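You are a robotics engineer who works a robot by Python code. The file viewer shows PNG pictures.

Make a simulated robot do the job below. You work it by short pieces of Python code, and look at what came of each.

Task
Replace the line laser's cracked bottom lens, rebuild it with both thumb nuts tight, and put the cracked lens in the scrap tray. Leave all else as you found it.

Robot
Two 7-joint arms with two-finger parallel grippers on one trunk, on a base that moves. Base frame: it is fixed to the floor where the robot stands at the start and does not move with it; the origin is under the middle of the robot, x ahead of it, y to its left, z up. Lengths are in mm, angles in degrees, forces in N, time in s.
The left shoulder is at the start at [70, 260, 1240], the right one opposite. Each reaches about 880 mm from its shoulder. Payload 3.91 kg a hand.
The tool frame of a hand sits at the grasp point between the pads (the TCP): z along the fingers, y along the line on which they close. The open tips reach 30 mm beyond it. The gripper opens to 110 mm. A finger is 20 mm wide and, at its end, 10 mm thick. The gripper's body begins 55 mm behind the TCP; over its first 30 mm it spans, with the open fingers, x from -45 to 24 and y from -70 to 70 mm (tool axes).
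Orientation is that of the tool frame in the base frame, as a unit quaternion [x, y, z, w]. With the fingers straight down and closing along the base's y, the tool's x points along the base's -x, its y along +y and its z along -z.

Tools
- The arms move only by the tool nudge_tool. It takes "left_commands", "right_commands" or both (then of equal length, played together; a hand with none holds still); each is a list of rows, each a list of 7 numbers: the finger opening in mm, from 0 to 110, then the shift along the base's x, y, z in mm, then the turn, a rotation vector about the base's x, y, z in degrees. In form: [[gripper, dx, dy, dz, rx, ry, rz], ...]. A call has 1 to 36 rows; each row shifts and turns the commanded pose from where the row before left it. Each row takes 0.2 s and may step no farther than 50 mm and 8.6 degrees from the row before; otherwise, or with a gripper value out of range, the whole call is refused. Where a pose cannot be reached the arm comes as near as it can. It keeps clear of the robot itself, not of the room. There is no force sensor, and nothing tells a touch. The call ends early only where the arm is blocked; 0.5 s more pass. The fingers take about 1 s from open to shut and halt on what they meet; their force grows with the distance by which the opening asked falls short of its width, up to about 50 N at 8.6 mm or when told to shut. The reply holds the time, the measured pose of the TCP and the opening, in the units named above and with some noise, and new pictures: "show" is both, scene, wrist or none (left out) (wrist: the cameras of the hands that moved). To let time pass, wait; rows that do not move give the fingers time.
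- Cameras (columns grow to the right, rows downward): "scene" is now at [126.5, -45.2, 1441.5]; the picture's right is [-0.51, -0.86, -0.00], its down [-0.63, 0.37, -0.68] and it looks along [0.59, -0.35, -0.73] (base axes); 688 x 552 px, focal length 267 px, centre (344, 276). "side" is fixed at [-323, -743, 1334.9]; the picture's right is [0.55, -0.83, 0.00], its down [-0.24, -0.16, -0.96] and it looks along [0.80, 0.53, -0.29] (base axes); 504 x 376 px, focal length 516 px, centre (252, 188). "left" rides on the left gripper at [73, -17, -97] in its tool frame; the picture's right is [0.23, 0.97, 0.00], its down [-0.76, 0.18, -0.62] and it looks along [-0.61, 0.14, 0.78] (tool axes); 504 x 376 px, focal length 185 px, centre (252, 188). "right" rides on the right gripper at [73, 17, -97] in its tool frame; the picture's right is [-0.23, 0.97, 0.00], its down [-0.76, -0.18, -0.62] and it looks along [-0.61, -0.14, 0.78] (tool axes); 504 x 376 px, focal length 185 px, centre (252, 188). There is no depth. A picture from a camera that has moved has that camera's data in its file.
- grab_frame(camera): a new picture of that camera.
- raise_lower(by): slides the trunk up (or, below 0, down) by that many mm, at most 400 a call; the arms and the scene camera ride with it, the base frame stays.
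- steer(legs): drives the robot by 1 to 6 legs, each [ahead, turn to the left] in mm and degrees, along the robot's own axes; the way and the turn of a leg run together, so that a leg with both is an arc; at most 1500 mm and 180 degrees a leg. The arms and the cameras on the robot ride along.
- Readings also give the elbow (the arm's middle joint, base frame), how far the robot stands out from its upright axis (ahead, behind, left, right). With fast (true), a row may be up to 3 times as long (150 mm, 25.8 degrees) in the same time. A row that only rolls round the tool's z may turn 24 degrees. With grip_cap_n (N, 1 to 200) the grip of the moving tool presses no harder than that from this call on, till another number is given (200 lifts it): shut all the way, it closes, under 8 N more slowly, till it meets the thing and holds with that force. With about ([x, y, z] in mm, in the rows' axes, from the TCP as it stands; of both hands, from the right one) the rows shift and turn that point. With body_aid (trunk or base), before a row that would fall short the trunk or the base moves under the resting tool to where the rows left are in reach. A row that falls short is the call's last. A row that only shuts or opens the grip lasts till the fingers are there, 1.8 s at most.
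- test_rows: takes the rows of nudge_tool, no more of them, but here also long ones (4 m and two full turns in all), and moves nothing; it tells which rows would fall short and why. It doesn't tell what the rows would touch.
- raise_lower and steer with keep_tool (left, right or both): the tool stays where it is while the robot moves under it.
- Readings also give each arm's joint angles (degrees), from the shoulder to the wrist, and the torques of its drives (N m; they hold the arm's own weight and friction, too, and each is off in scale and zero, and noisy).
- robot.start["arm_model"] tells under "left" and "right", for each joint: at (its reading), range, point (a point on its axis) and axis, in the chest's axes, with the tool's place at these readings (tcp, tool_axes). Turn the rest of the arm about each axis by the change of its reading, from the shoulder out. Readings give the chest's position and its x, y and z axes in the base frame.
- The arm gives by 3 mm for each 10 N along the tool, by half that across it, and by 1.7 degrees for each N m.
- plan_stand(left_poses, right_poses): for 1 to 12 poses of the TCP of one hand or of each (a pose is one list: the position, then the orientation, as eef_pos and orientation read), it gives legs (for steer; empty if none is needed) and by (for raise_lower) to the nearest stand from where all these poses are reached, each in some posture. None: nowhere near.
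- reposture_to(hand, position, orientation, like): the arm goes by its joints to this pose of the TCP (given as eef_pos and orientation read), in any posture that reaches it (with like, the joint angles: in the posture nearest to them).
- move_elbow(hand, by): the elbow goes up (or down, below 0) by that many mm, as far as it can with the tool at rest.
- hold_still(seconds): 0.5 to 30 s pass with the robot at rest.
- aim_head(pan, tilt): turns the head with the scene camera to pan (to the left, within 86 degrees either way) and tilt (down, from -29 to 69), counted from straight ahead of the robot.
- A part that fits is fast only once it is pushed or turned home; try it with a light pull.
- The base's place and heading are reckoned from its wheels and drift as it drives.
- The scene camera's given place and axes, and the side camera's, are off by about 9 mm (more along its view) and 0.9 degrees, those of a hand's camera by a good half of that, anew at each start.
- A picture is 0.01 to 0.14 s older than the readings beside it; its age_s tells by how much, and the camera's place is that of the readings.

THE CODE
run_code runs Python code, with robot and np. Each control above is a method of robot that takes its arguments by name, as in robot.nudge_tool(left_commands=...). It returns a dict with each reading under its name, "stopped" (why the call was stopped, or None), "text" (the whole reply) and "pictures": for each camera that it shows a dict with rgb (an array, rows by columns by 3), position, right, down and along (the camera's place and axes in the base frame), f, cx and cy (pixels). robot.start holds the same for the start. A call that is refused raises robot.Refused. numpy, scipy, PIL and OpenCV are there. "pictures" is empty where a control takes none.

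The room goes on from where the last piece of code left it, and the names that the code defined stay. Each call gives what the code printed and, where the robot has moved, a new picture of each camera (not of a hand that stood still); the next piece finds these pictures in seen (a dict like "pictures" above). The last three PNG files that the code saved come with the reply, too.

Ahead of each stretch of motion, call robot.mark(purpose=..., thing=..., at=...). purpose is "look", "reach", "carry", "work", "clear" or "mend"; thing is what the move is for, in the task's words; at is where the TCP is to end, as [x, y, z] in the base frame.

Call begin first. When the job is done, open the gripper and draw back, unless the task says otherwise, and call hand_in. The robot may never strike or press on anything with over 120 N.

Request:
begin()

```text
The code runs in /workdir/runs/start0.
t: 0.0
left_eef_pos: [385.5, 36.8, 999.8]
left_orientation: [0.0, 1.0, 0.0, 0.0]
left_gripper_width: 110.0
left_joint angles: [109.8, 2.9, -108.6, 121.1, -65.0, 8.3, -153.1]
left_joint torques: [17.9, 2.63, 6.7, -1.09, 0.01, -0.06, 0.1]
left_elbow: [427.7, 248.3, 1360.1]
right_eef_pos: [378.6, -419.3, 1038.1]
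right_orientation: [0.0, 1.0, 0.001, 0.001]
right_gripper_width: 109.9
right_joint angles: [-30.4, 133.3, 11.4, 130.8, -46.9, 11.8, 151.8]
right_joint torques: [12.17, 13.66, 7.65, -2.98, 0.0, -0.1, -0.28]
right_elbow: [227.0, -532.6, 1454.3]
trunk travel left (down, up): [-750.0, 190.0]
robot x, y, heading: [0.7, -1.8, -0.0]
stands out: [506.0, 284.0, 328.0, 614.0]
chest position: [0.8, -0.4, 1240.6]
chest axes: [[1.0, 0.0, -0.0002], [0.0, 1.0, 0.0002], [0.0002, -0.0002, 1.0]]
head pan, tilt: [-30.5, 46.8]
at 0 s; pictures: scene, right, left, side
```

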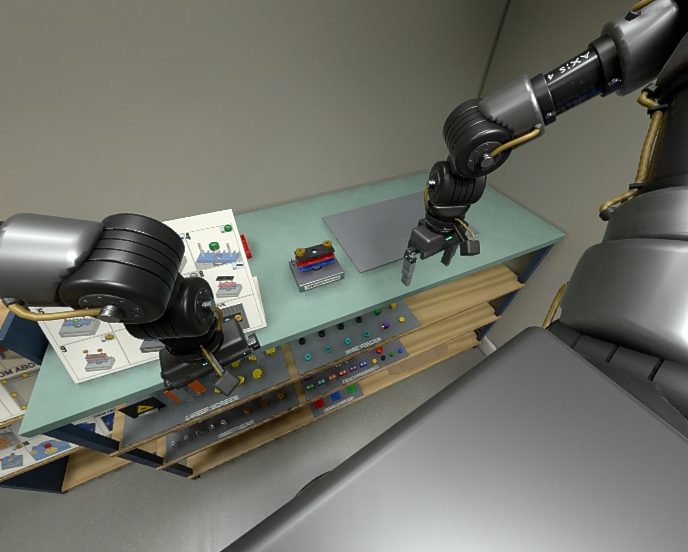

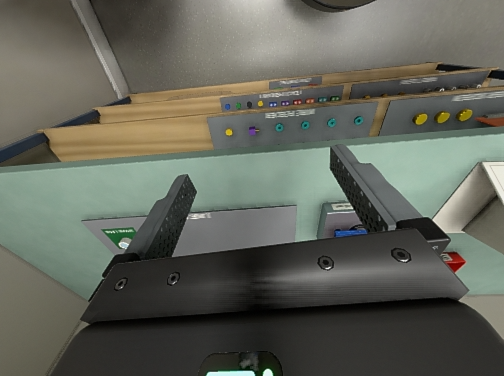

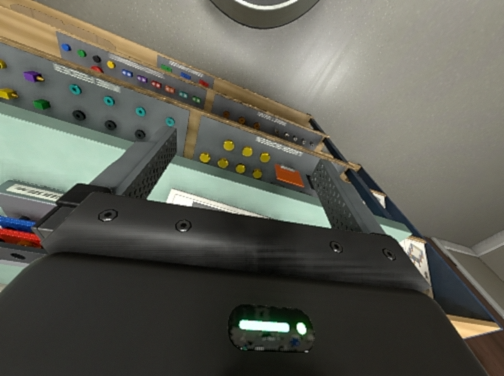

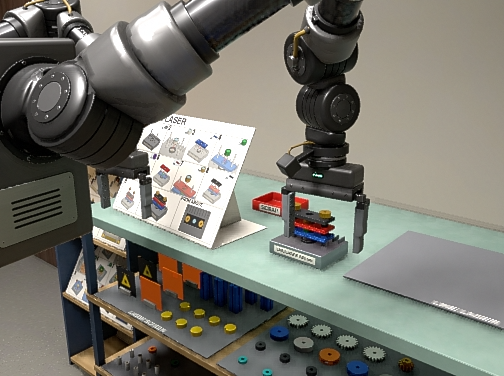

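```python
from PIL import Image
import numpy as np
print(robot.start.keys())
P=robot.start['pictures']
def save(rgb,name,box=None,s=3):
    im=Image.fromarray(np.asarray(rgb).astype(np.uint8))
    if box: im=im.crop(box)
    im=im.resize((int(im.width*s),int(im.height*s)),Image.LANCZOS)
    im.save(name)
for k,v in P.items():
    print(k,{a:(b if a!='rgb' else b.shape) for a,b in v.items()})
save(P['side']['rgb'],'a.png',(90,100,420,290),4)
save(P['scene']['rgb'],'b.png',(20,180,400,420),4)
print(robot.start['arm_model'])
print(robot.start['text'])
```

```text
dict_keys(['stopped', 'text', 't', 'left_eef_pos', 'left_orientation', 'left_gripper_width', 'left_joint angles', 'left_joint torques', 'left_elbow', 'right_eef_pos', 'right_orientation', 'right_gripper_width', 'right_joint angles', 'right_joint torques', 'right_elbow', 'trunk travel left (down, up)', 'robot x, y, heading', 'stands out', 'chest position', 'chest axes', 'head pan, tilt', 'pictures', 'arm_model'])
scene {'position': array([ 126.5,  -45.2, 1441.5]), 'right': array([-5.074e-01, -8.617e-01, -1.000e-04]), 'down': array([-0.6287,  0.3702, -0.6839]), 'along': array([ 0.5893, -0.3469, -0.7296]), 'f': 267.3, 'cx': 344.0, 'cy': 276.0, 'age_s': 0.038, 'rgb': (552, 688, 3)}
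right {'position': array([ 307.6, -402.6, 1133.8]), 'right': array([0.2285, 0.9736, 0.0013]), 'down': array([ 0.7605, -0.1793,  0.624 ]), 'along': array([ 0.6078, -0.1416, -0.7814]), 'f': 184.8, 'cx': 252.0, 'cy': 188.0, 'age_s': 0.037, 'rgb': (376, 504, 3)}
left {'position': array([ 312.4,   19.2, 1098.8]), 'right': array([-2.268e-01,  9.740e-01, -5.000e-04]), 'down': array([0.7618, 0.1778, 0.6231]), 'along': array([ 0.6069,  0.1409, -0.7822]), 'f': 184.8, 'cx': 252.0, 'cy': 188.0, 'age_s': 0.022, 'rgb': (376, 504, 3)}
side {'position': array([-323. , -743. , 1334.9]), 'right': array([ 0.5514, -0.8342,  0.    ]), 'down': array([-0.2393, -0.1582, -0.958 ]), 'along': array([ 0.7992,  0.5283, -0.2869]), 'f': 516.5, 'cx': 252.0, 'cy': 188.0, 'age_s': 0.03, 'rgb': (376, 504, 3)}
{'left': {'at': [109.85, 2.85, -108.62, 121.13, -64.98, 8.25, -153.13], 'range': [[-66.0, 170.0], [-23.0, 147.0], [-147.0, 147.0], [2.0, 144.0], [-84.0, 84.0], [-115.0, 115.0], [-172.0, 172.0]], 'point': [[69.8, 188.0, 0.0], [69.8, 260.4, 0.0], [176.4, 266.0, 38.5], [430.0, 249.9, 119.6], [375.1, 42.0, 26.9], [385.0, 37.0, -49.8], [385.0, 37.0, -104.8]], 'axis': [[0.0, -1.0, 0.0002], [-0.3397, 0.0002, 0.9405], [-0.9394, -0.0499, -0.3392], [0.3069, 0.3187, -0.8968], [-0.8831, 0.4466, -0.1436], [0.4513, 0.8924, 0.0001], [0.0, -0.0001, 1.0]], 'slides': [False, False, False, False, False, False, False], 'tcp': [385.0, 37.0, -239.8], 'tool_axes': [[-1.0, -0.0007, 0.0], [-0.0007, 1.0, 0.0001], [0.0, 0.0001, -1.0]]}, 'right': {'at': [-30.37, 133.32, 11.36, 130.83, -46.92, 11.82, 151.85], 'range': [[-66.0, 170.0], [-23.0, 147.0], [-147.0, 147.0], [2.0, 144.0], [-84.0, 84.0], [-115.0, 115.0], [-172.0, 172.0]], 'point': [[69.8, -187.6, 0.1], [69.8, -259.9, 0.1], [109.2, -342.5, 67.3], [229.5, -531.0, 212.6], [364.9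, -411.2, 63.9], [378.9, -418.7, -12.0], [378.9, -418.7, -67.0]], 'axis': [[0.0, -1.0, 0.0002], [-0.8628, 0.0001, 0.5055], [0.3468, -0.7275, 0.5921], [0.1905, 0.6727, 0.7149], [0.8628, -0.4621, 0.2049], [0.4721, 0.8815, 0.0001], [0.0001, 0.0001, -1.0]], 'slides': [False, False, False, False, False, False, False], 'tcp': [378.9, -418.7, -202.0], 'tool_axes': [[-1.0, 0.0003, -0.0001], [0.0003, 1.0, 0.0001], [0.0001, 0.0001, -1.0]]}}
t: 0.0
left_eef_pos: [385.5, 36.8, 999.8]
left_orientation: [0.0, 1.0, 0.0, 0.0]
left_gripper_width: 110.0
left_joint angles: [109.8, 2.9, -108.6, 121.1, -65.0, 8.3, -153.1]
left_joint torques: [17.9, 2.63, 6.7, -1.09, 0.01, -0.06, 0.1]
left_elbow: [427.7, 248.3, 1360.1]
right_eef_pos: [378.6, -419.3, 1038.1]
right_orientation: [0.0, 1.0, 0.001, 0.001]
right_gripper_width: 109.9
right_joint angles: [-30.4, 133.3, 11.4, 130.8, -46.9, 11.8, 151.8]
right_joint torques: [12.17, 13.66, 7.65, -2.98, 0.0, -0.1, -0.28]
right_elbow: [227.0, -532.6, 1454.3]
trunk travel left (down, up): [-750.0, 190.0]
robot x, y, heading: [0.7, -1.8, -0.0]
stands out: [506.0, 284.0, 328.0, 614.0]
chest position: [0.8, -0.4, 1240.6]
chest axes: [[1.0, 0.0, -0.0002], [0.0, 1.0, 0.0002], [0.0002, -0.0002, 1.0]]
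head pan, tilt: [-30.5, 46.8]
at 0 s; pictures: a.png, b.png
```

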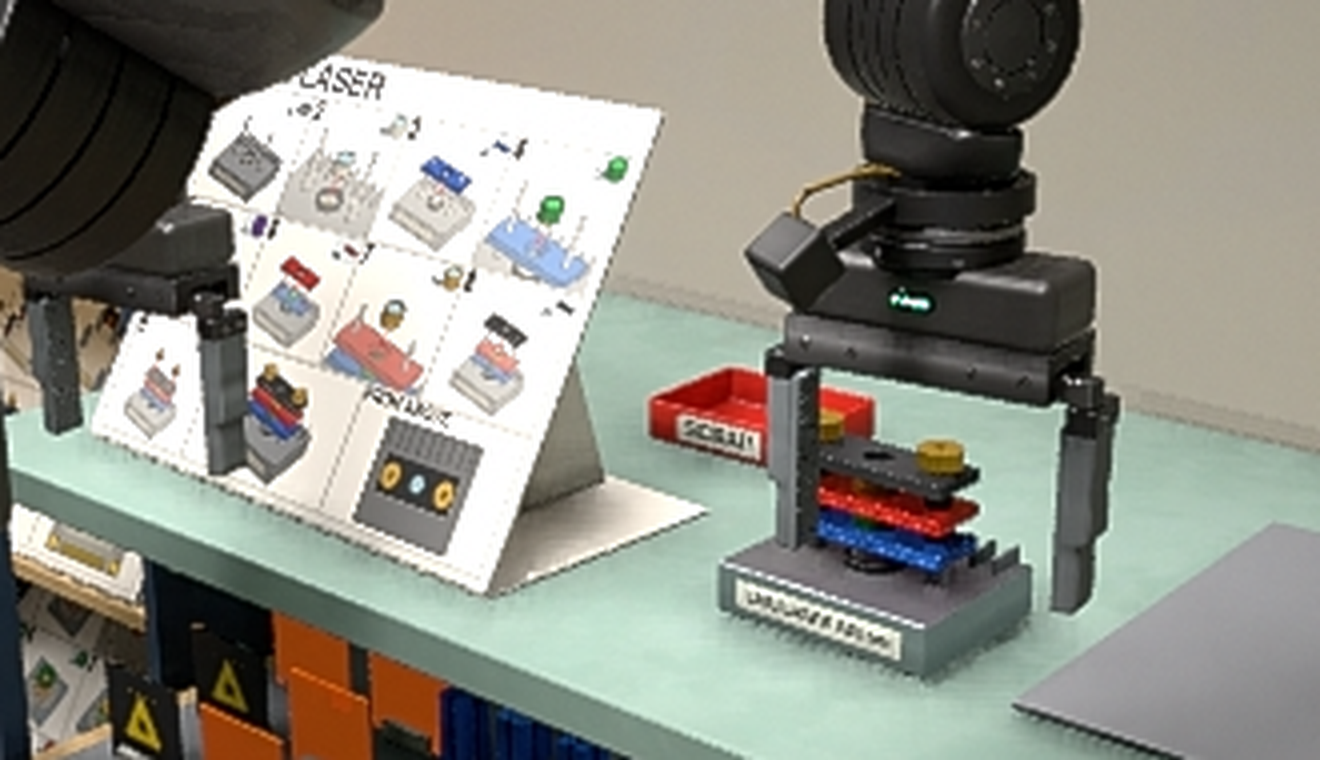

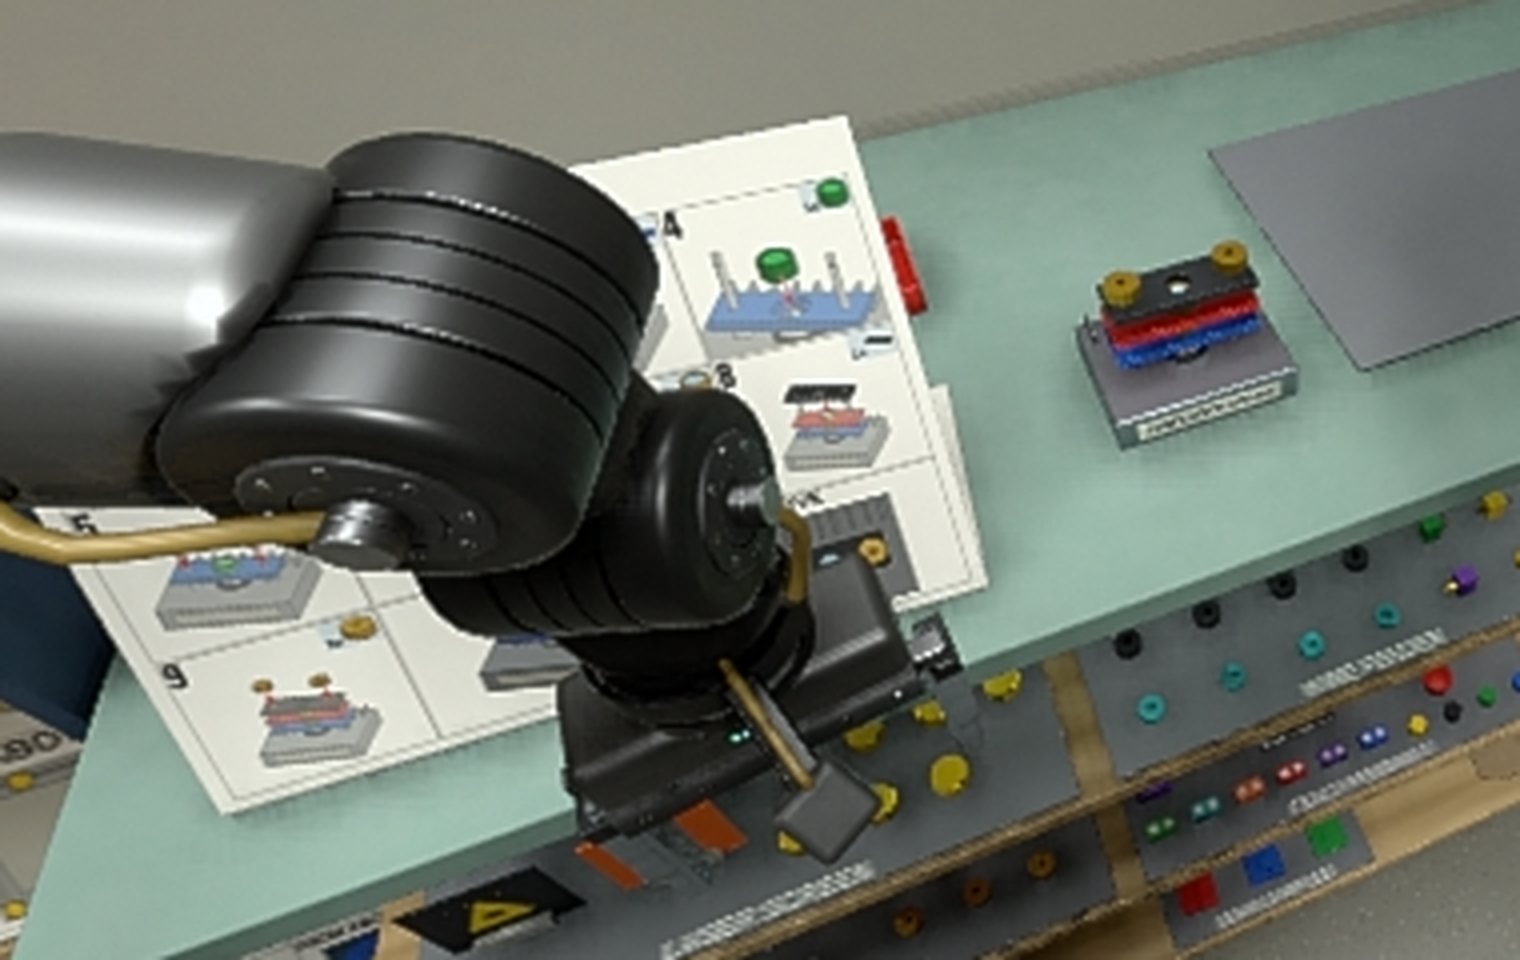

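```python
save(P['right']['rgb'],'a.png',(60,180,400,300),4.5)
save(P['scene']['rgb'],'b.png',(270,180,520,320),6)
save(P['side']['rgb'],'c.png',(240,170,504,340),5.5)
```

```text
at 0 s; pictures: a.png, b.png, c.png
```

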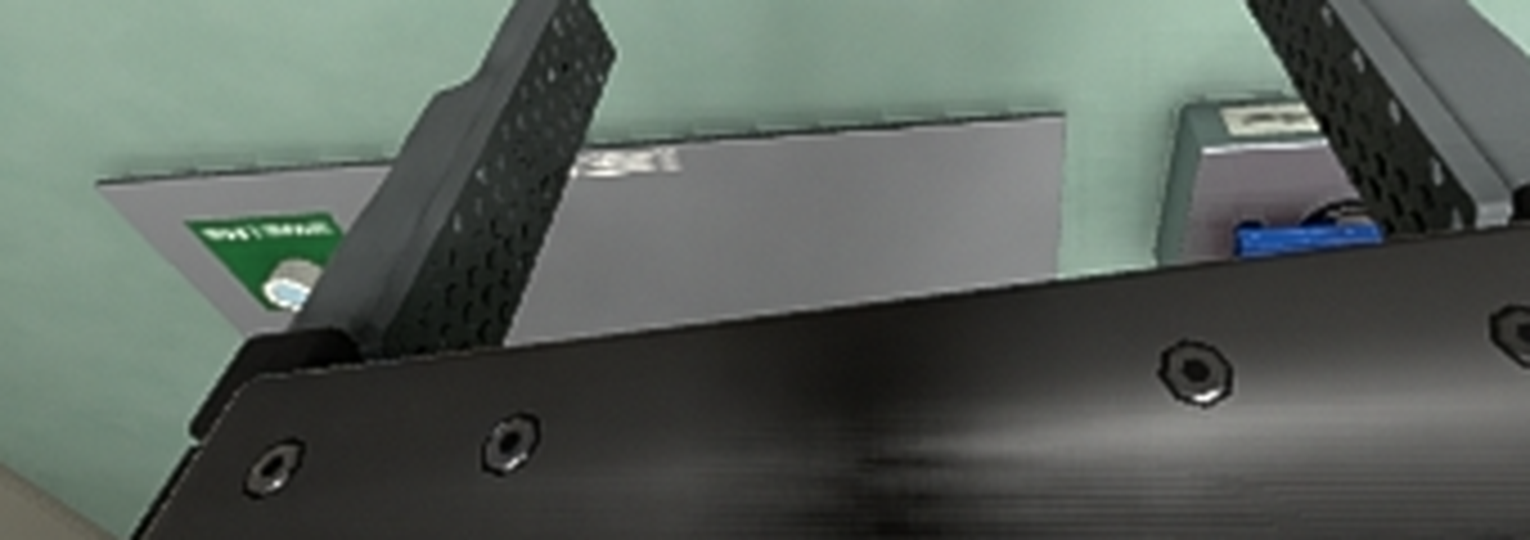

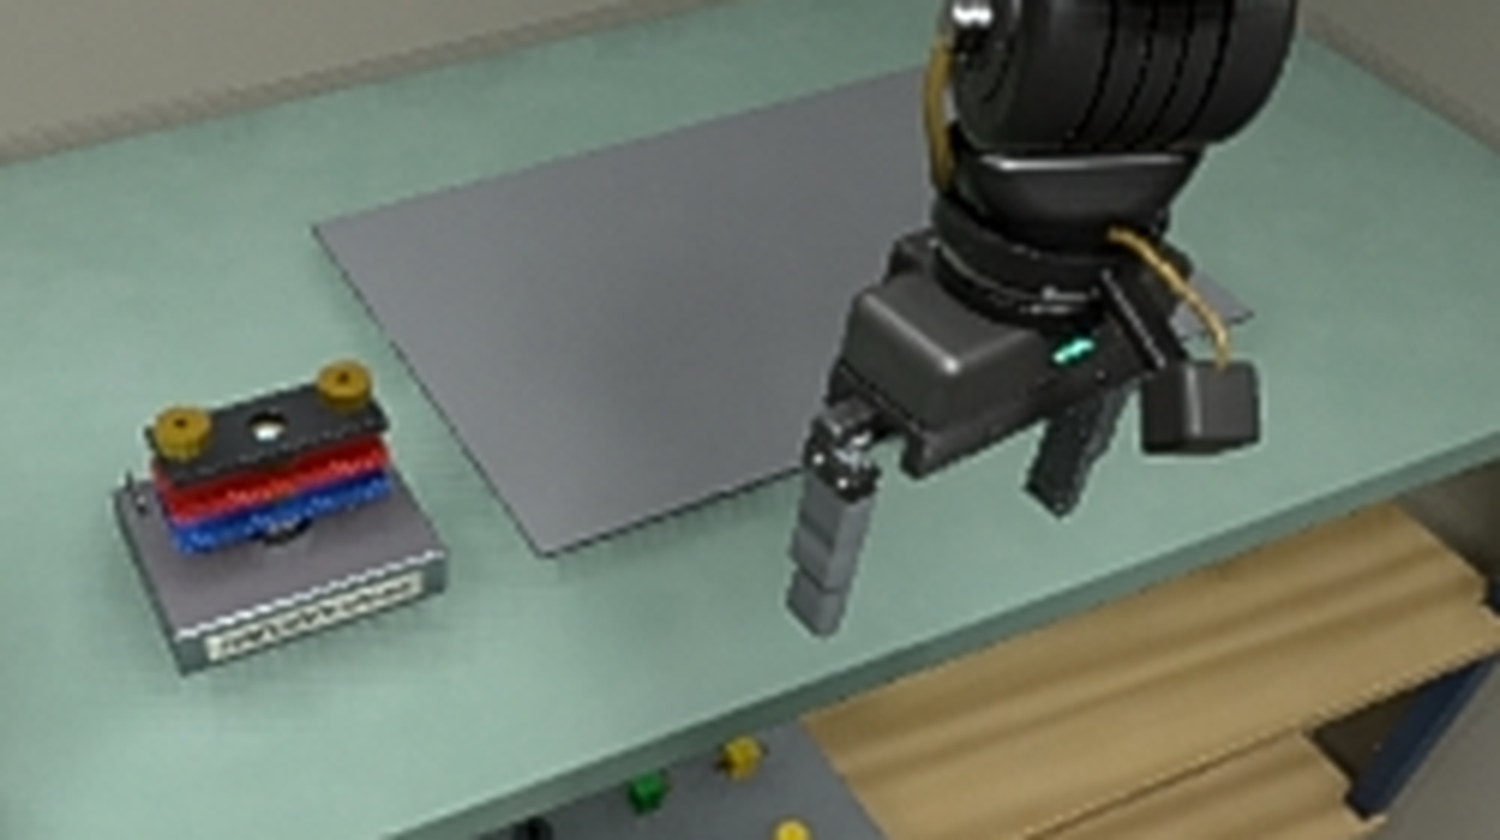

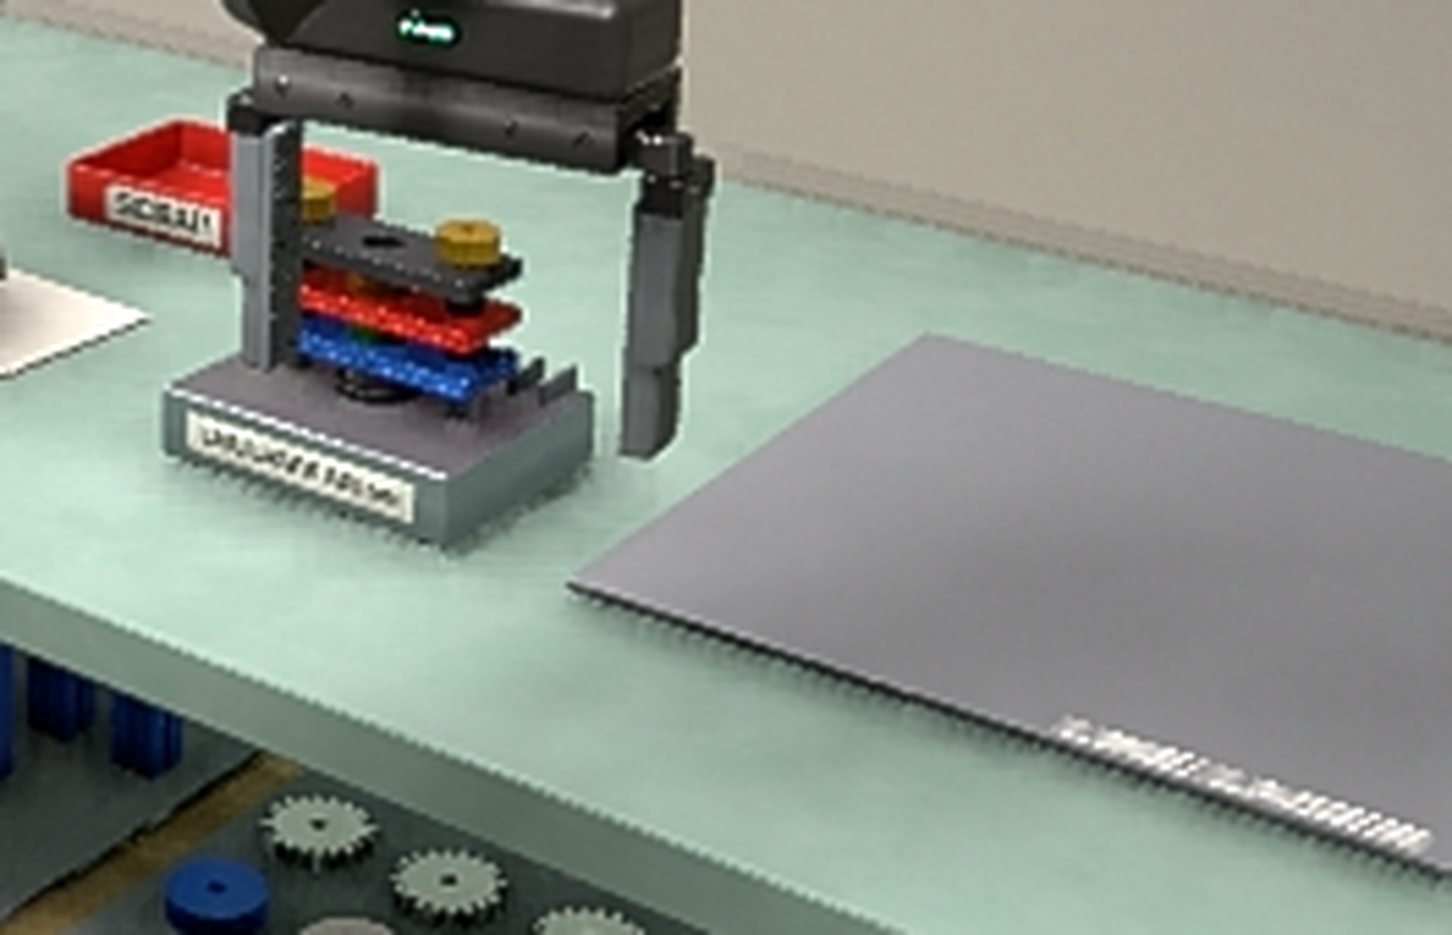

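```python
from scipy.spatial.transform import Rotation as Rot
import cv2
def ray(c,u,v):
    d=np.array(c['along'])+np.array(c['right'])*(u-c['cx'])/c['f']+np.array(c['down'])*(v-c['cy'])/c['f']
    return np.array(c['position'],float),d/np.linalg.norm(d)
def tri(obs):
    A=np.zeros((3,3));b=np.zeros(3)
    for c,u,v in obs:
        o,d=ray(c,u,v);M=np.eye(3)-np.outer(d,d);A+=M;b+=M@o
    p=np.linalg.solve(A,b)
    return p,[round(float(np.linalg.norm(np.cross(p-ray(c,u,v)[0],ray(c,u,v)[1]))),1) for c,u,v in obs]
def onz(c,u,v,z):
    o,d=ray(c,u,v);return o+d*(z-o[2])/d[2]
def proj(c,p):
    q=np.array(p,float)-c['position'];z=q@c['along']
    return np.array([c['cx']+c['f']*(q@c['right'])/z,c['cy']+c['f']*(q@c['down'])/z])
np.set_printoptions(precision=1,suppress=True)
S0=P['scene'];D0=P['side'];R0=P['right'];L0=P['left']
sc=lambda x,y:(S0,270+x/6,180+y/6)
sd=lambda x,y:(D0,240+x/5.5,170+y/5.5)
rr=lambda x,y:(R0,60+x/4.5,180+y/4.5)
print('nutR',tri([sc(345,378),sd(468,229)]))
print('hole',tri([sc(268,428),sd(382,242)]))
print('mat near-left',tri([sc(543,555),sd(568,585),rr(1065,113)]))
print('mat far-left',tri([sc(313,230),sd(925,335)]))
print('mat near-right',tri([sc(1253,316),rr(97,183)]))
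print('base top near-left',tri([sc(178,637),sd(165,393)]))
print('base top near-right',tri([sc(445,552),sd(445,478),rr(1200,150)]))
print('base bot near-right',tri([sc(443,592),sd(445,545),rr(1182,104)]))
print('spare',onz(*rr(290,290),860))
```

```text
nutR (array([ 640.1, -294.9,  967.1]), [0.1, 0.1])
hole (array([ 642.9, -255.8,  952.8]), [0.7, 0.7])
mat near-left (array([ 582.5, -371.5,  860.2]), [0.5, 3.2, 2.7])
mat far-left (array([ 895.2, -403.2,  860.6]), [2.5, 2.5])
mat near-right (array([ 523.7, -825.5,  868.2]), [5.8, 5.8])
base top near-left (array([ 600.2, -183.1,  887.7]), [2.0, 2.0])
base top near-right (array([ 588.7, -318.3,  887.1]), [1.1, 4.2, 5.2])
base bot near-right (array([ 590.1, -317.8,  858. ]), [1.3, 3.3, 4.4])
spare [ 623.4 -804.4  860. ]
at 0 s; pictures: none, as the robot has not moved
```

```python
sa=lambda x,y:(D0,90+x/4,100+y/4)
sb=lambda x,y:(S0,20+x/4,180+y/4)
print('card top right',tri([sa(665,110),sb(848,115)]))
print('card bot right',tri([sa(487,595),sb(988,585)]))
print('card bot left',tri([sa(90,435),sb(225,815)]))
print('card foot',tri([sa(708,510),sb(947,385)]), onz(*sa(708,510),860))
print('tray', onz(*sd(70,222),858), onz(*sd(378,215),858), onz(*sd(70,163),885),onz(*sd(185,122),885),onz(*sd(378,163),885))
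print('tray scene',onz(*sb(895,217),885),onz(*sb(925,300),885))
def avg(cam,n=8):
    fs=[robot.grab_frame(camera=cam)['pictures'][cam] for i in range(n)]
    c=dict(fs[-1]);c['rgb']=np.mean([f['rgb'].astype(float) for f in fs],0)
    for k in ('position','right','down','along'): c[k]=np.mean([f[k] for f in fs],0)
    return c
D1=avg('side',10);S1=avg('scene',10)
save(D1['rgb'],'a.png',(105,105,265,255),8)
save(D1['rgb'],'b.png',(260,190,360,280),12)
save(S1['rgb'],'c.png',(280,230,355,300),14)
```

```text
card top right (array([ 678.8,  -91.3, 1122.8]), [1.9, 1.9])
card bot right (array([540.5, -63.7, 862.9]), [2.1, 2.1])
card bot left (array([607.8, 338. , 864.4]), [3.2, 3.2])
card foot (array([724.5, -96.7, 861.9]), [0.5, 0.5]) [727.8 -94.3 860. ]
tray [823.7  12.6 858. ] [ 920.4 -113.7  858. ] [835.8  20.6 885. ] [929.6   8.3 885. ] [ 923.  -111.3  885. ]
tray scene [ 910.9 -118.1  885. ] [ 797.4 -108.6  885. ]
at 0 s; pictures: a.png, b.png, c.png
```

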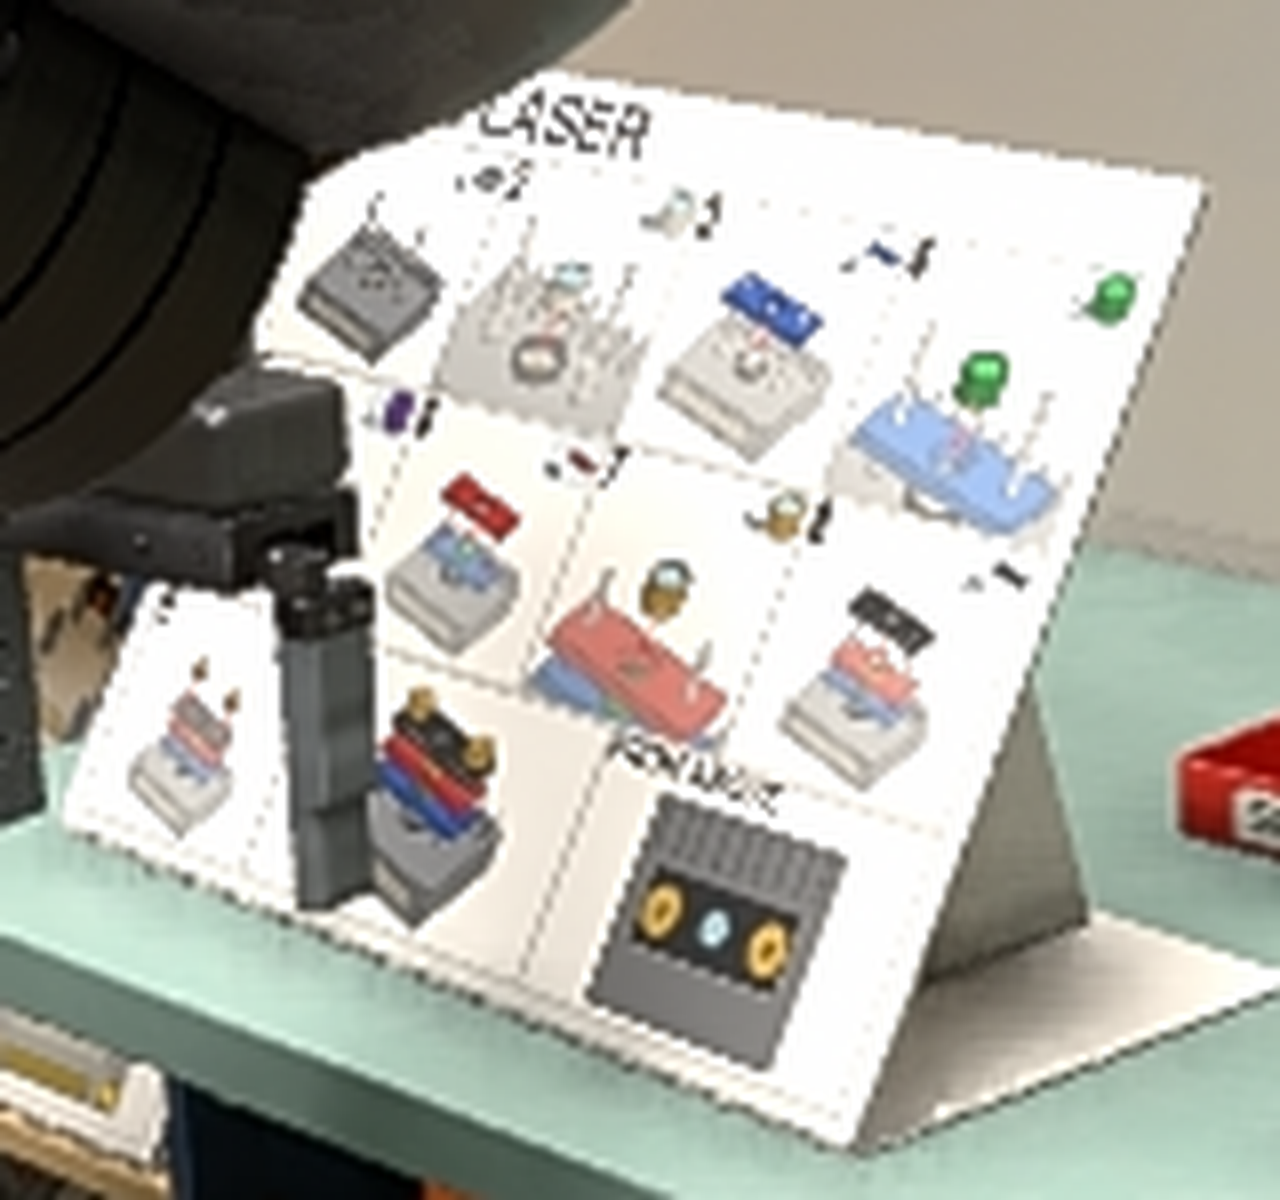

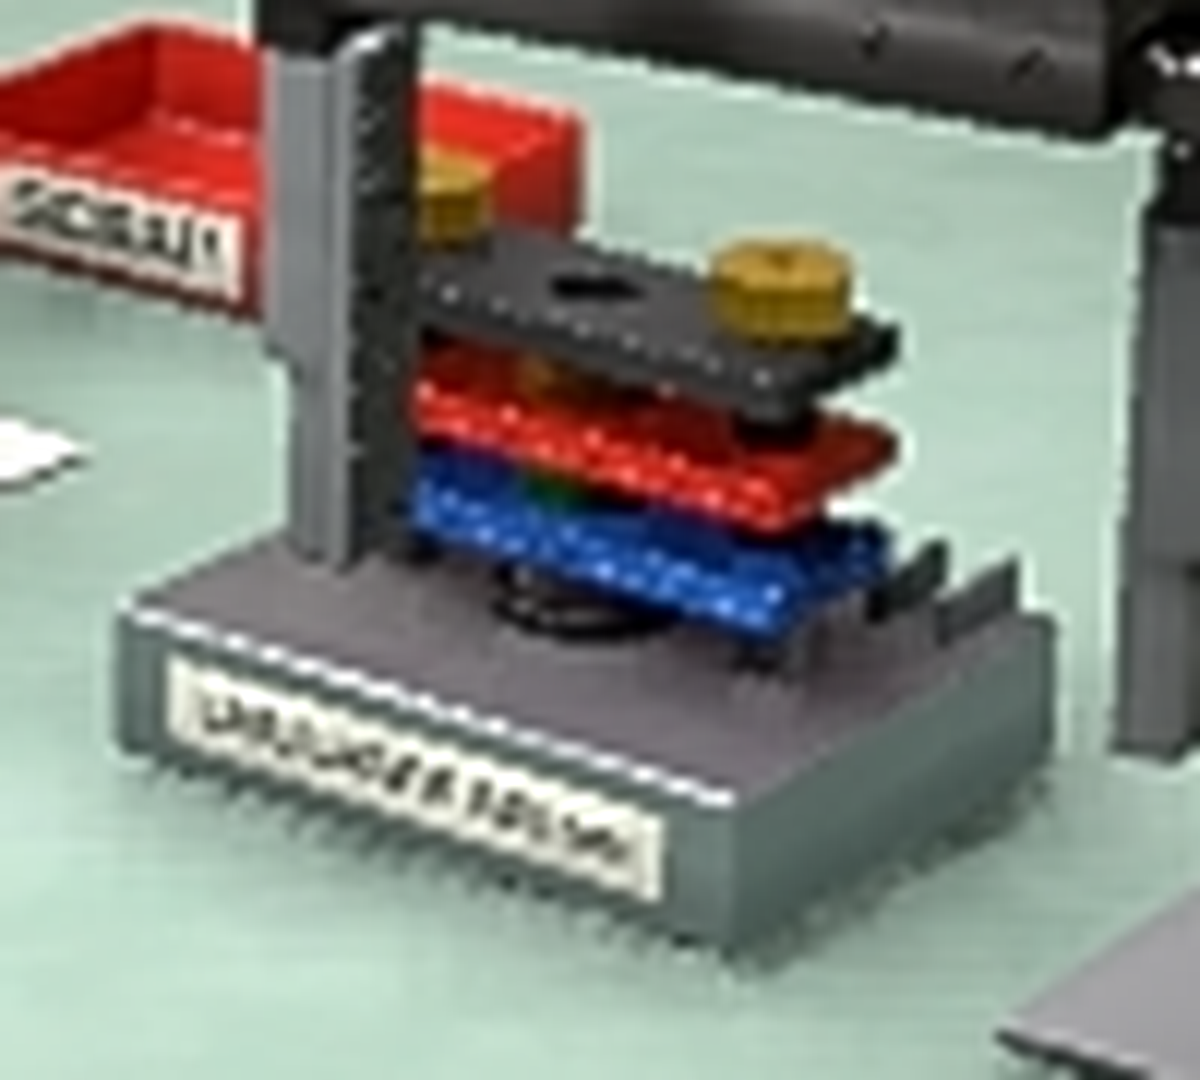

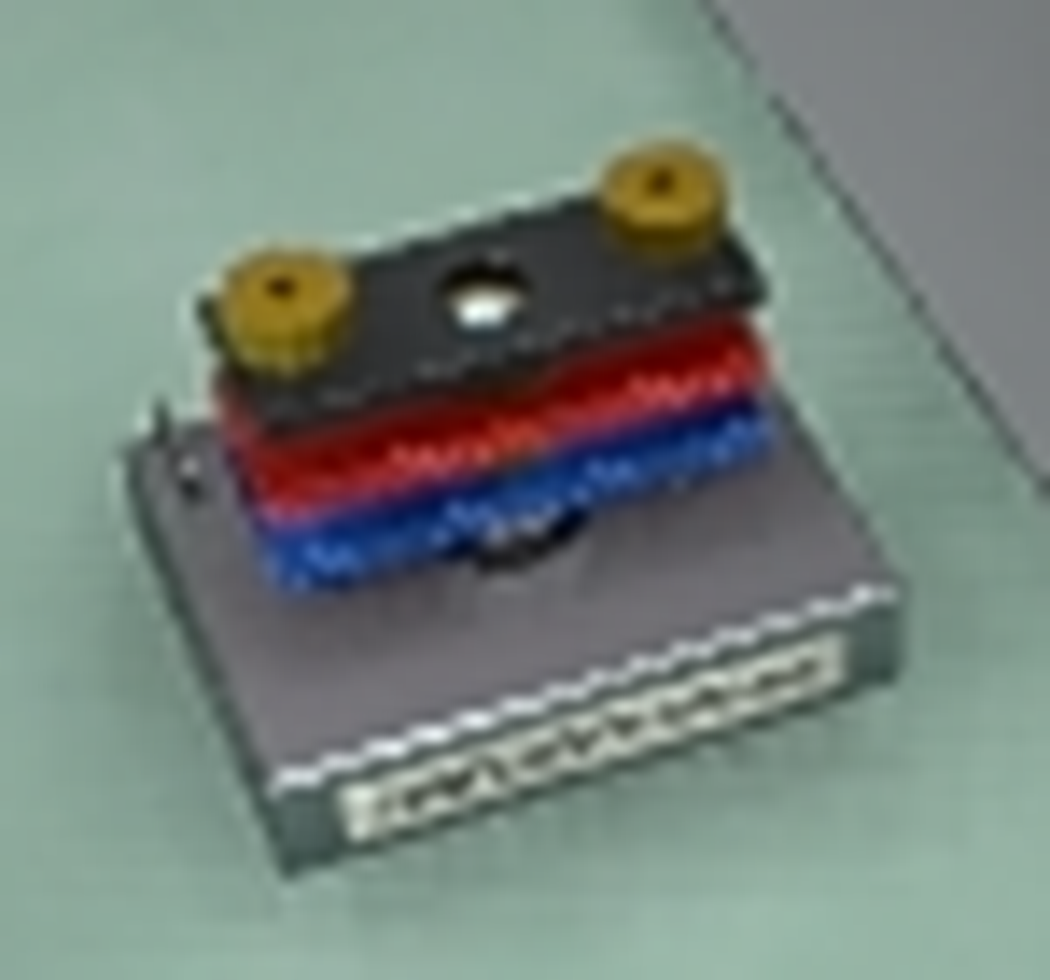

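```python
for uv in [(20,436),(200,366),(400,291),(565,234)]: print('edge',onz(S0,*uv,858))
for uv in [(0,170),(250,152),(504,127)]: print('edgeR',onz(R0,*uv,858))
for z in (0,150,300): print('base front',z,onz(L0,265,28,z),onz(R0,335,10,z))
print('wall',onz(R0,75,0,0),onz(R0,125,95,0), onz(S0,497,348,0))
print('shelf foot',onz(S0,195,478,30),onz(S0,65,492,0),onz(S0,480,345,30))
AM=robot.start['arm_model']
def fk(side,q,full=False):
    m=AM[side];R=np.eye(3);t=np.zeros(3);pts=[]
    for i in range(7):
        p=R@np.array(m['point'][i])+t;a=R@np.array(m['axis'][i]);a/=np.linalg.norm(a);pts.append(p)
        Ri=Rot.from_rotvec(a*np.radians(q[i]-m['at'][i])).as_matrix()
        R=Ri@R;t=Ri@(t-p)+p
    tcp=R@np.array(m['tcp'])+t;Rt=R@np.array(m['tool_axes']).T
    return (tcp,Rt,pts) if full else (tcp,Rt)
from scipy.optimize import least_squares
def ik(side,p,Rt,q0,chest=(0,0,1240),head=0):
    Rc=Rot.from_euler('z',head,degrees=True).as_matrix()
    pl=Rc.T@(np.array(p)-np.array(chest));Rl=Rc.T@Rt
    rg=np.array(AM[side]['range'])
    def f(q):
        t,R=fk(side,q);return np.r_[t-pl,200*Rot.from_matrix(R@Rl.T).as_rotvec(),0.01*(q-q0)]
    s=least_squares(f,np.clip(q0,rg[:,0]+1,rg[:,1]-1),bounds=(rg[:,0],rg[:,1]))
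    t,R,pts=fk(side,s.x,True)
    return s.x,np.linalg.norm(s.fun[:6]),[Rc@x+chest for x in pts]
RD=Rot.from_quat([0,1,0,0]).as_matrix()
def Rz(a): return Rot.from_euler('z',a,degrees=True).as_matrix()
def Ry(a): return Rot.from_euler('y',a,degrees=True).as_matrix()
def Rx(a): return Rot.from_euler('x',a,degrees=True).as_matrix()
qR=np.array(AM['right']['at']);qL=np.array(AM['left']['at'])
for ch,h in [((100,-100,1240),0),((120,-130,1240),0),((100,-200,1240),-5)]:
    print(ch,h)
    for nm,sd_,p,Rt,q0 in [('nutR','right',(640,-295,985),RD,qR),('lens','right',(643,-256,920),RD,qR),('spare','right',(620,-800,895),RD,qR),('tray','right',(850,-70,900),Ry(-25)@RD,qR),('stackL','left',(643,-256,940),Rz(-95)@RD,qL),('stackL','left',(643,-256,940),Rz(85)@RD,qL)]:
        q,e,pts=ik(sd_,p,Rt,q0,ch,h);print(nm,q,round(e,1),pts[3])
print(robot.plan_stand(right_poses=[[640,-295,985,0,1,0,0],[620,-800,895,0,1,0,0]])['text'])
```

```text
edge [550.7 425.8 858. ]
edge [522.2 101.9 858. ]
edge [ 466.7 -430.1  858. ]
edge [  378.4 -1093.2   858. ]
edgeR [ 380.2 -877.   858. ]
edgeR [ 447.2 -438.4  858. ]
edgeR [494.6 -54.2 858. ]
base front 0 [255.4  65.3   0. ] [289.5 -18.3   0. ]
base front 150 [263.1  59.  150. ] [291.9 -69.1 150. ]
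base front 300 [270.9  52.7 300. ] [ 294.3 -120.   300. ]
wall [   -0.1 -1115.9     0. ] [  378.  -1147.7     0. ] [  330.8 -1213.1     0. ]
shelf foot [576.1 422.7  30. ] [813.3 912.3   0. ] [  389.5 -1119.6    30. ]
(100, -100, 1240) 0
nutR [-66.  147.   54.4 109.7 -52.4   9.6 165.2] 50.7 [ 479.6 -544.9 1358.3]
lens [-66.  147.   44.3 113.3 -36.2   3.5 165.9] 97.5 [ 479.5 -547.9 1353.8]
spare [-66.  132.3  -5.   66.1 -13.1  34.6 124.9] 31.7 [ 413.2 -641.6 1314.7]
tray [-66.  147.   46.4 106.8 -17.   -9.5 153.4] 282.8 [ 479.6 -547.2 1354.7]
stackL [ 101.7  -23.  -120.8  121.1  -84.   -48.5 -172. ] 260.5 [ 503.9  -12.  1293.2]
stackL [  89.9  -23.  -100.5   47.1  -76.4    6.4 -113.8] 25.6 [ 506.2  -15.5 1233.9]
(120, -130, 1240) 0
nutR [-66.  147.   56.1 114.4 -51.    7.9 169.7] 61.2 [ 499.5 -574.4 1359.1]
lens [-66.  147.   45.8 117.  -35.5   2.  168.9] 109.2 [ 499.5 -577.4 1354.4]
spare [-66.  133.4  -4.7  69.6 -14.4  34.3 126. ] 12.2 [ 438.3 -666.4 1317. ]
tray [-66.  147.   47.7 109.2 -17.1 -10.1 154.6] 294.3 [ 499.6 -576.8 1355.2]
stackL [ 102.7  -23.  -122.3  125.3  -84.   -47.9 -172. ] 241.5 [ 523.3  -41.6 1298.1]
stackL [  89.9  -23.  -100.2   48.1  -81.5    6.6 -113.3] 4.0 [ 526.2  -45.5 1234.1]
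(100, -200, 1240) -5
nutR [-66.  147.   57.9 116.1 -39.3   5.4 168.1] 139.2 [ 439.3 -675.4 1360. ]
lens [-66.  147.   50.  118.6 -28.8   0.9 166.8] 189.5 [ 439.3 -677.5 1356.3]
spare [-66.  146.3  -2.3  77.5 -11.1  29.2 136.8] 21.2 [ 427.  -701.2 1339.7]
tray [-66.  147.   52.  112.2 -14.6  -9.6 151.9] 390.5 [ 439.3 -676.9 1357.2]
stackL [ 104.2  -23.  -136.1  130.6  -84.   -52.1 -172. ] 214.5 [ 511.4 -142.9 1301.8]
stackL [  95.7   -5.2 -109.2   72.4  -72.8   11.3 -101.7] 0.0 [ 558.6  -42.6 1267.1]
legs: [[0.0, -45.0], [212.1, 0.0], [0.0, 45.0]]
by: -100.0
at 0 s; pictures: scene, side
```

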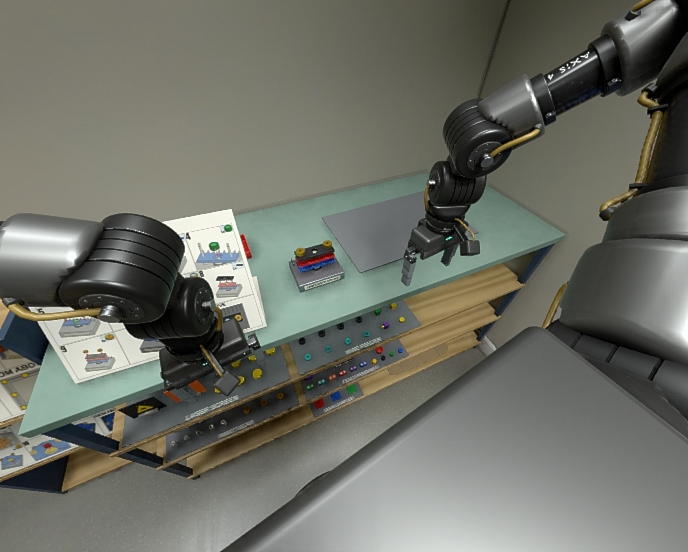

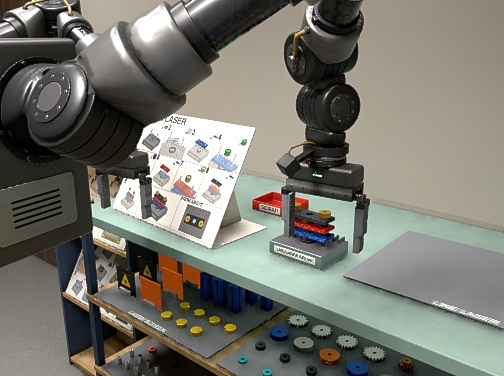

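```python
rng=np.random.default_rng(0)
def ikc(side,p,Rt,q0,chest=(0,0,1240),head=0,w=0.02):
    # prefers mid-range joints
    Rc=Rot.from_euler('z',head,degrees=True).as_matrix()
    pl=Rc.T@(np.array(p)-np.array(chest));Rl=Rc.T@Rt
    rg=np.array(AM[side]['range']);mid=rg.mean(1);hw=(rg[:,1]-rg[:,0])/2
    def f(q):
        t,R=fk(side,q);return np.r_[t-pl,200*Rot.from_matrix(R@Rl.T).as_rotvec(),(1.0*((q-mid)/hw)**3)[:6]]
    s=least_squares(f,np.clip(q0,rg[:,0]+1,rg[:,1]-1),bounds=(rg[:,0],rg[:,1]),max_nfev=60)
    t,R,pts=fk(side,s.x,True)
    return s.x,np.linalg.norm(s.fun[:6]),[Rc@x+chest for x in pts]
def multi(side,p,Rt,ch,h,n=12):
    rg=np.array(AM[side]['range']);out=[]
    for i in range(n):
        q,e,pts=ikc(side,p,Rt,rng.uniform(rg[:,0],rg[:,1]),ch,h)
        if e<1.5 and not any(np.abs(q-o[0]).max()<15 for o in out): out.append((q,pts[3]))
    return out
for ch,h in [((130,-130,1240),0),((130,-130,1140),0)]:
    print(ch,h)
    for nm,sd_,p,Rt in [('nutR','right',(640,-295,985),RD),('lens','right',(643,-256,920),RD),('spare','right',(620,-800,895),RD),('stackL','left',(643,-256,940),Rz(85)@RD)]:
        for q,el in multi(sd_,p,Rt,ch,h): print(nm,q,el)
print(robot.test_rows(right_commands=[[110,130,165,0,0,0,0]])['text'])
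print(robot.test_rows(right_commands=[[110,262,124,0,0,0,0]])['text'])
```

```text
(130, -130, 1240) 0
nutR [ 106.1   21.3 -114.1  104.6  -68.8   10.   172. ] [ 551.9 -501.1 1328.5]
lens [  97.3   15.2 -114.1   97.9  -67.2    4.   172. ] [ 571.  -461.8 1275. ]
spare [  90.8   60.4 -116.6   51.8  -69.4   16.    84.3] [ 411.2 -705.1 1229.4]
spare [  89.9   28.1  114.5   51.3   70.4   15.  -172. ] [ 520.2 -593.2 1227. ]
spare [  35.5   29.6   34.3   67.6    0.7 -112.6  -44.8] [ 406.8 -592.3  994.5]
spare [ 98.8  30.8 132.   59.9  50.8  28.3 172. ] [ 512.6 -603.4 1267.7]
stackL [  89.9  -23.   -99.9   50.2  -82.1    6.2 -111.4] [ 536.2  -45.6 1234.4]
(130, -130, 1140) 0
nutR [ 118.3   21.5 -112.5  105.1  -72.    22.3  172. ] [ 524.9 -501.6 1301.4]
lens [101.6  17.9 -98.9 100.2 -82.8   9.9 172. ] [ 562.7 -477.2 1209.5]
spare [-53.6 129.7   4.9  69.1 -42.2  38.8 108.7] [ 414.4 -679.3 1259.9]
spare [110.8  27.8 123.3  65.4  56.3  33.9 172. ] [ 507.4 -589.3 1239.1]
spare [ 111.1   60.3 -130.7   57.   -76.8   20.6   85.4] [ 400.9 -707.  1196.3]
spare [  99.9   26.1  104.1   55.4   79.7   17.8 -172. ] [ 523.  -583.1 1189.1]
stackL [ 107.2  -23.  -107.8   57.8  -77.3   26.4 -103.8] [ 524.3  -44.6 1230.8]
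every row is in reach
right hand would fall short: row 1 (row 1: joint 1, 2 at its end (1 is at the shoulder); short by 65.0 mm and 0.0 degrees; another posture of the arm reaches the last pose; with body_aid the robot looks for a place from which the rows are in reach)
at 0 s; pictures: scene, side
```

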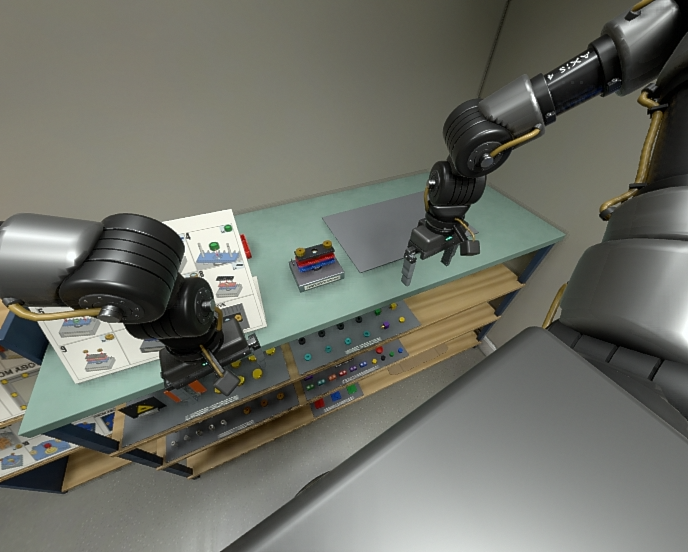

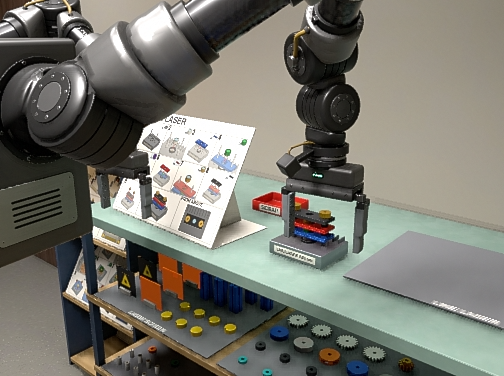

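```python
qF=np.array([106,21,-114,105,-69,10,100.])
for ch,h in [((120,-190,1240),-7),((125,-160,1240),-7)]:
    print(ch,h)
    for nm,p,yaw in [('nutR',(640,-295,985),30),('nutL',(645,-217,985),30),('nutL',(645,-217,1060),30),('lens',(643,-256,920),85),('spare',(620,-800,895),85),('mat',(620,-430,890),85),('mat',(760,-470,890),85),('mat',(720,-600,890),85),('mat',(600,-600,890),85)]:
        q,e,pts=ikc('right',p,Rz(yaw)@RD,qF,ch,h);print(nm,q,round(e,1),pts[3])
    for nm,p,Rt in [('stackL',(643,-256,940),Rz(85)@RD),('stackL',(643,-256,1030),Rz(85)@RD),('watch',(545,-200,905),Rz(-30)@Ry(-90)@Rz(180)@RD),('watch60',(545,-200,915),Rz(-30)@Ry(-65)@Rz(180)@RD),('watch30',(520,-200,960),Rz(-20)@Ry(-30)@RD)]:
        for q,el in multi('left',p,Rt,ch,h,8): print(nm,q,el)
q,e,pts=ikc('right',(400,-350,1090),Rz(90)@RD,qF);print(q,e,pts[3])
for s in np.linspace(0,1,9):
    t,R,pp=fk('right',qR+(q-qR)*s,True);print(t+[0,0,1240],R[:,2],pp[3]+[0,0,1240])
```

```text
(120, -190, 1240) -7
nutR [ 107.8    1.6 -118.4   89.7  -62.2   18.   141. ] 0.0 [ 522.3 -484.2 1342.1]
nutL [ 106.7   -9.6 -117.4   78.8  -63.2   21.8  142.7] 0.0 [ 522.9 -410.1 1332.6]
nutL [ 116.7   -9.5 -117.7   80.3  -62.2   31.2  144.1] 0.0 [ 501.9 -408.5 1392.9]
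lens [  98.3   -4.3 -117.5   80.7  -63.4   12.6   84. ] 0.0 [ 535.  -446.4 1280.3]
spare [  92.3   47.7 -118.3   58.   -67.8   15.1   10.9] 0.0 [ 398.8 -749.7 1236.5]
mat [  95.7   20.4 -118.8   96.   -62.8    2.6   72.9] 0.0 [ 505.8 -606.4 1261.8]
mat [  90.4    6.1 -123.1   44.5  -65.8   23.2   41.2] 0.0 [ 532.1 -517.2 1226.2]
mat [  91.7   24.2 -119.9   56.3  -65.9   17.1   33.3] 0.0 [ 495.4 -629.7 1235.4]
mat [  95.4   42.1 -118.2   95.1  -65.2    1.8   50.5] 0.0 [ 426.2 -724.5 1253.7]
stackL [ 101.1   -4.8 -117.6   81.6  -63.2   14.9  -90.7] [ 581.7  -43.7 1298. ]
watch60 [ -9.1   1.  -43.  131.   34.9 -53.  154.3] [181.8  50.  862.5]
watch60 [  68.4   15.2 -111.7  130.9  -56.3  -99.5  -24.8] [ 569.6   89.1 1092.3]
watch30 [ 111.   -12.  -123.8  134.7  -67.5  -33.2 -139. ] [ 552.6  -85.1 1354.7]
(125, -160, 1240) -7
nutR [ 108.2    5.9 -118.9   93.5  -62.1   16.5  140.1] 0.0 [ 523.3 -482.7 1344.6]
nutL [ 107.3   -5.  -117.5   84.4  -62.6   19.9  143.1] 0.0 [ 529.2 -410.4 1337.8]
nutL [ 117.1   -4.9 -117.6   85.8  -61.9   29.1  144.3] 0.0 [ 507.3 -408.9 1398.3]
lens [  98.9    0.1 -117.8   85.6  -62.9   10.9   83.9] 0.0 [ 539.2 -446.  1284.2]
spare [  91.2   47.4 -118.9   50.7  -68.2   18.     4.6] 0.0 [ 405.2 -718.4 1231.3]
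mat [  95.8   24.6 -118.9   97.5  -63.2    1.9   69.9] 0.0 [ 498.7 -601.8 1261.1]
mat [  90.7   10.  -122.2   46.5  -66.    21.9   39.1] 0.0 [ 532.4 -511.8 1228. ]
mat [  91.5   26.6 -119.9   54.5  -66.2   17.6   29.3] 0.0 [ 493.  -613.4 1233.7]
mat [  95.2   45.4 -117.9   93.6  -65.7    2.2   45.8] 0.0 [ 415.3 -709.6 1251.7]
stackL [ 100.5   -9.3 -117.3   76.7  -63.9   16.5  -90.7] [ 577.9  -42.1 1293.5]
stackL [ 112.8   -8.9 -117.6   80.6  -62.5   27.1  -87.4] [ 559.3  -37.1 1370.1]
watch60 [ -5.3  -0.5 -51.5 128.   47.1 -50.9 148.5] [207.   64.3 861.6]
[ 134.8   51.7 -126.8  131.4  -73.    19.9   73.9] 0.005736427275106557 [ 263.  -541.4 1406.2]
[ 378.9 -418.7 1038. ] [ 0.  0. -1.] [ 229.5 -531.  1452.6]
[ 346.1 -478.3 1053.6] [ 0.1  0.1 -1. ] [ 134.6 -578.6 1436.1]
[ 319.6 -487.5 1035.6] [ 0.1  0.2 -1. ] [  72.  -613.2 1379.2]
[ 316.9 -455.3 1007.7] [ 0.2  0.4 -0.9] [  56.6 -633.5 1306.7]
[ 332.7 -400.2  991.8] [ 0.1  0.5 -0.9] [  87.6 -639.1 1247.4]
[ 352.8 -345.3  994.4] [ 0.   0.5 -0.8] [ 149.  -630.9 1224.2]
[ 369.7 -311.6 1011.2] [-0.   0.5 -0.9] [ 215.4 -610.5 1248. ]
[ 385.5 -312.5 1040.3] [-0.1  0.3 -1. ] [ 260.2 -579.9 1314.4]
[ 400. -350. 1090.] [-0.  0. -1.] [ 263.  -541.4 1406.2]
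at 0 s; pictures: none, as the robot has not moved
```

```python
def quat(R): return [float(x) for x in Rot.from_matrix(R).as_quat()]
q,e,pts=ikc('right',(420,-320,1085),Rz(92)@RD,qF);print(q,e)
robot.mark(purpose='reach',thing="line laser's right thumb nut",at=[420,-320,1085])
r=robot.reposture_to(hand='right',position=[420,-320,1085],orientation=quat(Rz(92)@RD),like=[float(x) for x in q])
print(r['text'])
```

```text
[ 131.1   46.1 -124.9  128.5  -70.4   19.3   75.1] 0.004447590044223851
t: 6.0
left_eef_pos: [385.5, 36.7, 999.7]
left_orientation: [0.0, 1.0, 0.0, 0.0]
left_gripper_width: 110.0
left_joint angles: [109.8, 2.8, -108.6, 121.1, -65.0, 8.3, -153.2]
left_joint torques: [18.33, 2.06, 6.67, -0.94, -0.1, -0.09, 0.1]
left_elbow: [431.3, 249.4, 1359.7]
right_eef_pos: [422.0, -321.0, 1085.0]
right_orientation: [0.719, -0.695, -0.001, -0.001]
right_gripper_width: 109.9
right_joint angles: [129.7, 46.8, -122.5, 128.3, -72.2, 19.4, 75.0]
right_joint torques: [14.34, -8.78, 9.62, -3.12, -0.08, -0.16, -0.27]
right_elbow: [297.0, -518.4, 1402.7]
trunk travel left (down, up): [-750.0, 190.0]
robot x, y, heading: [0.7, -1.8, -0.0]
stands out: [506.0, 284.0, 328.0, 596.0]
chest position: [0.7, -0.3, 1240.6]
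chest axes: [[1.0, 0.0, 0.0], [0.0, 1.0, 0.0001], [0.0, -0.0001, 1.0]]
head pan, tilt: [-30.5, 46.8]
at 6 s; pictures: scene, right, side
```

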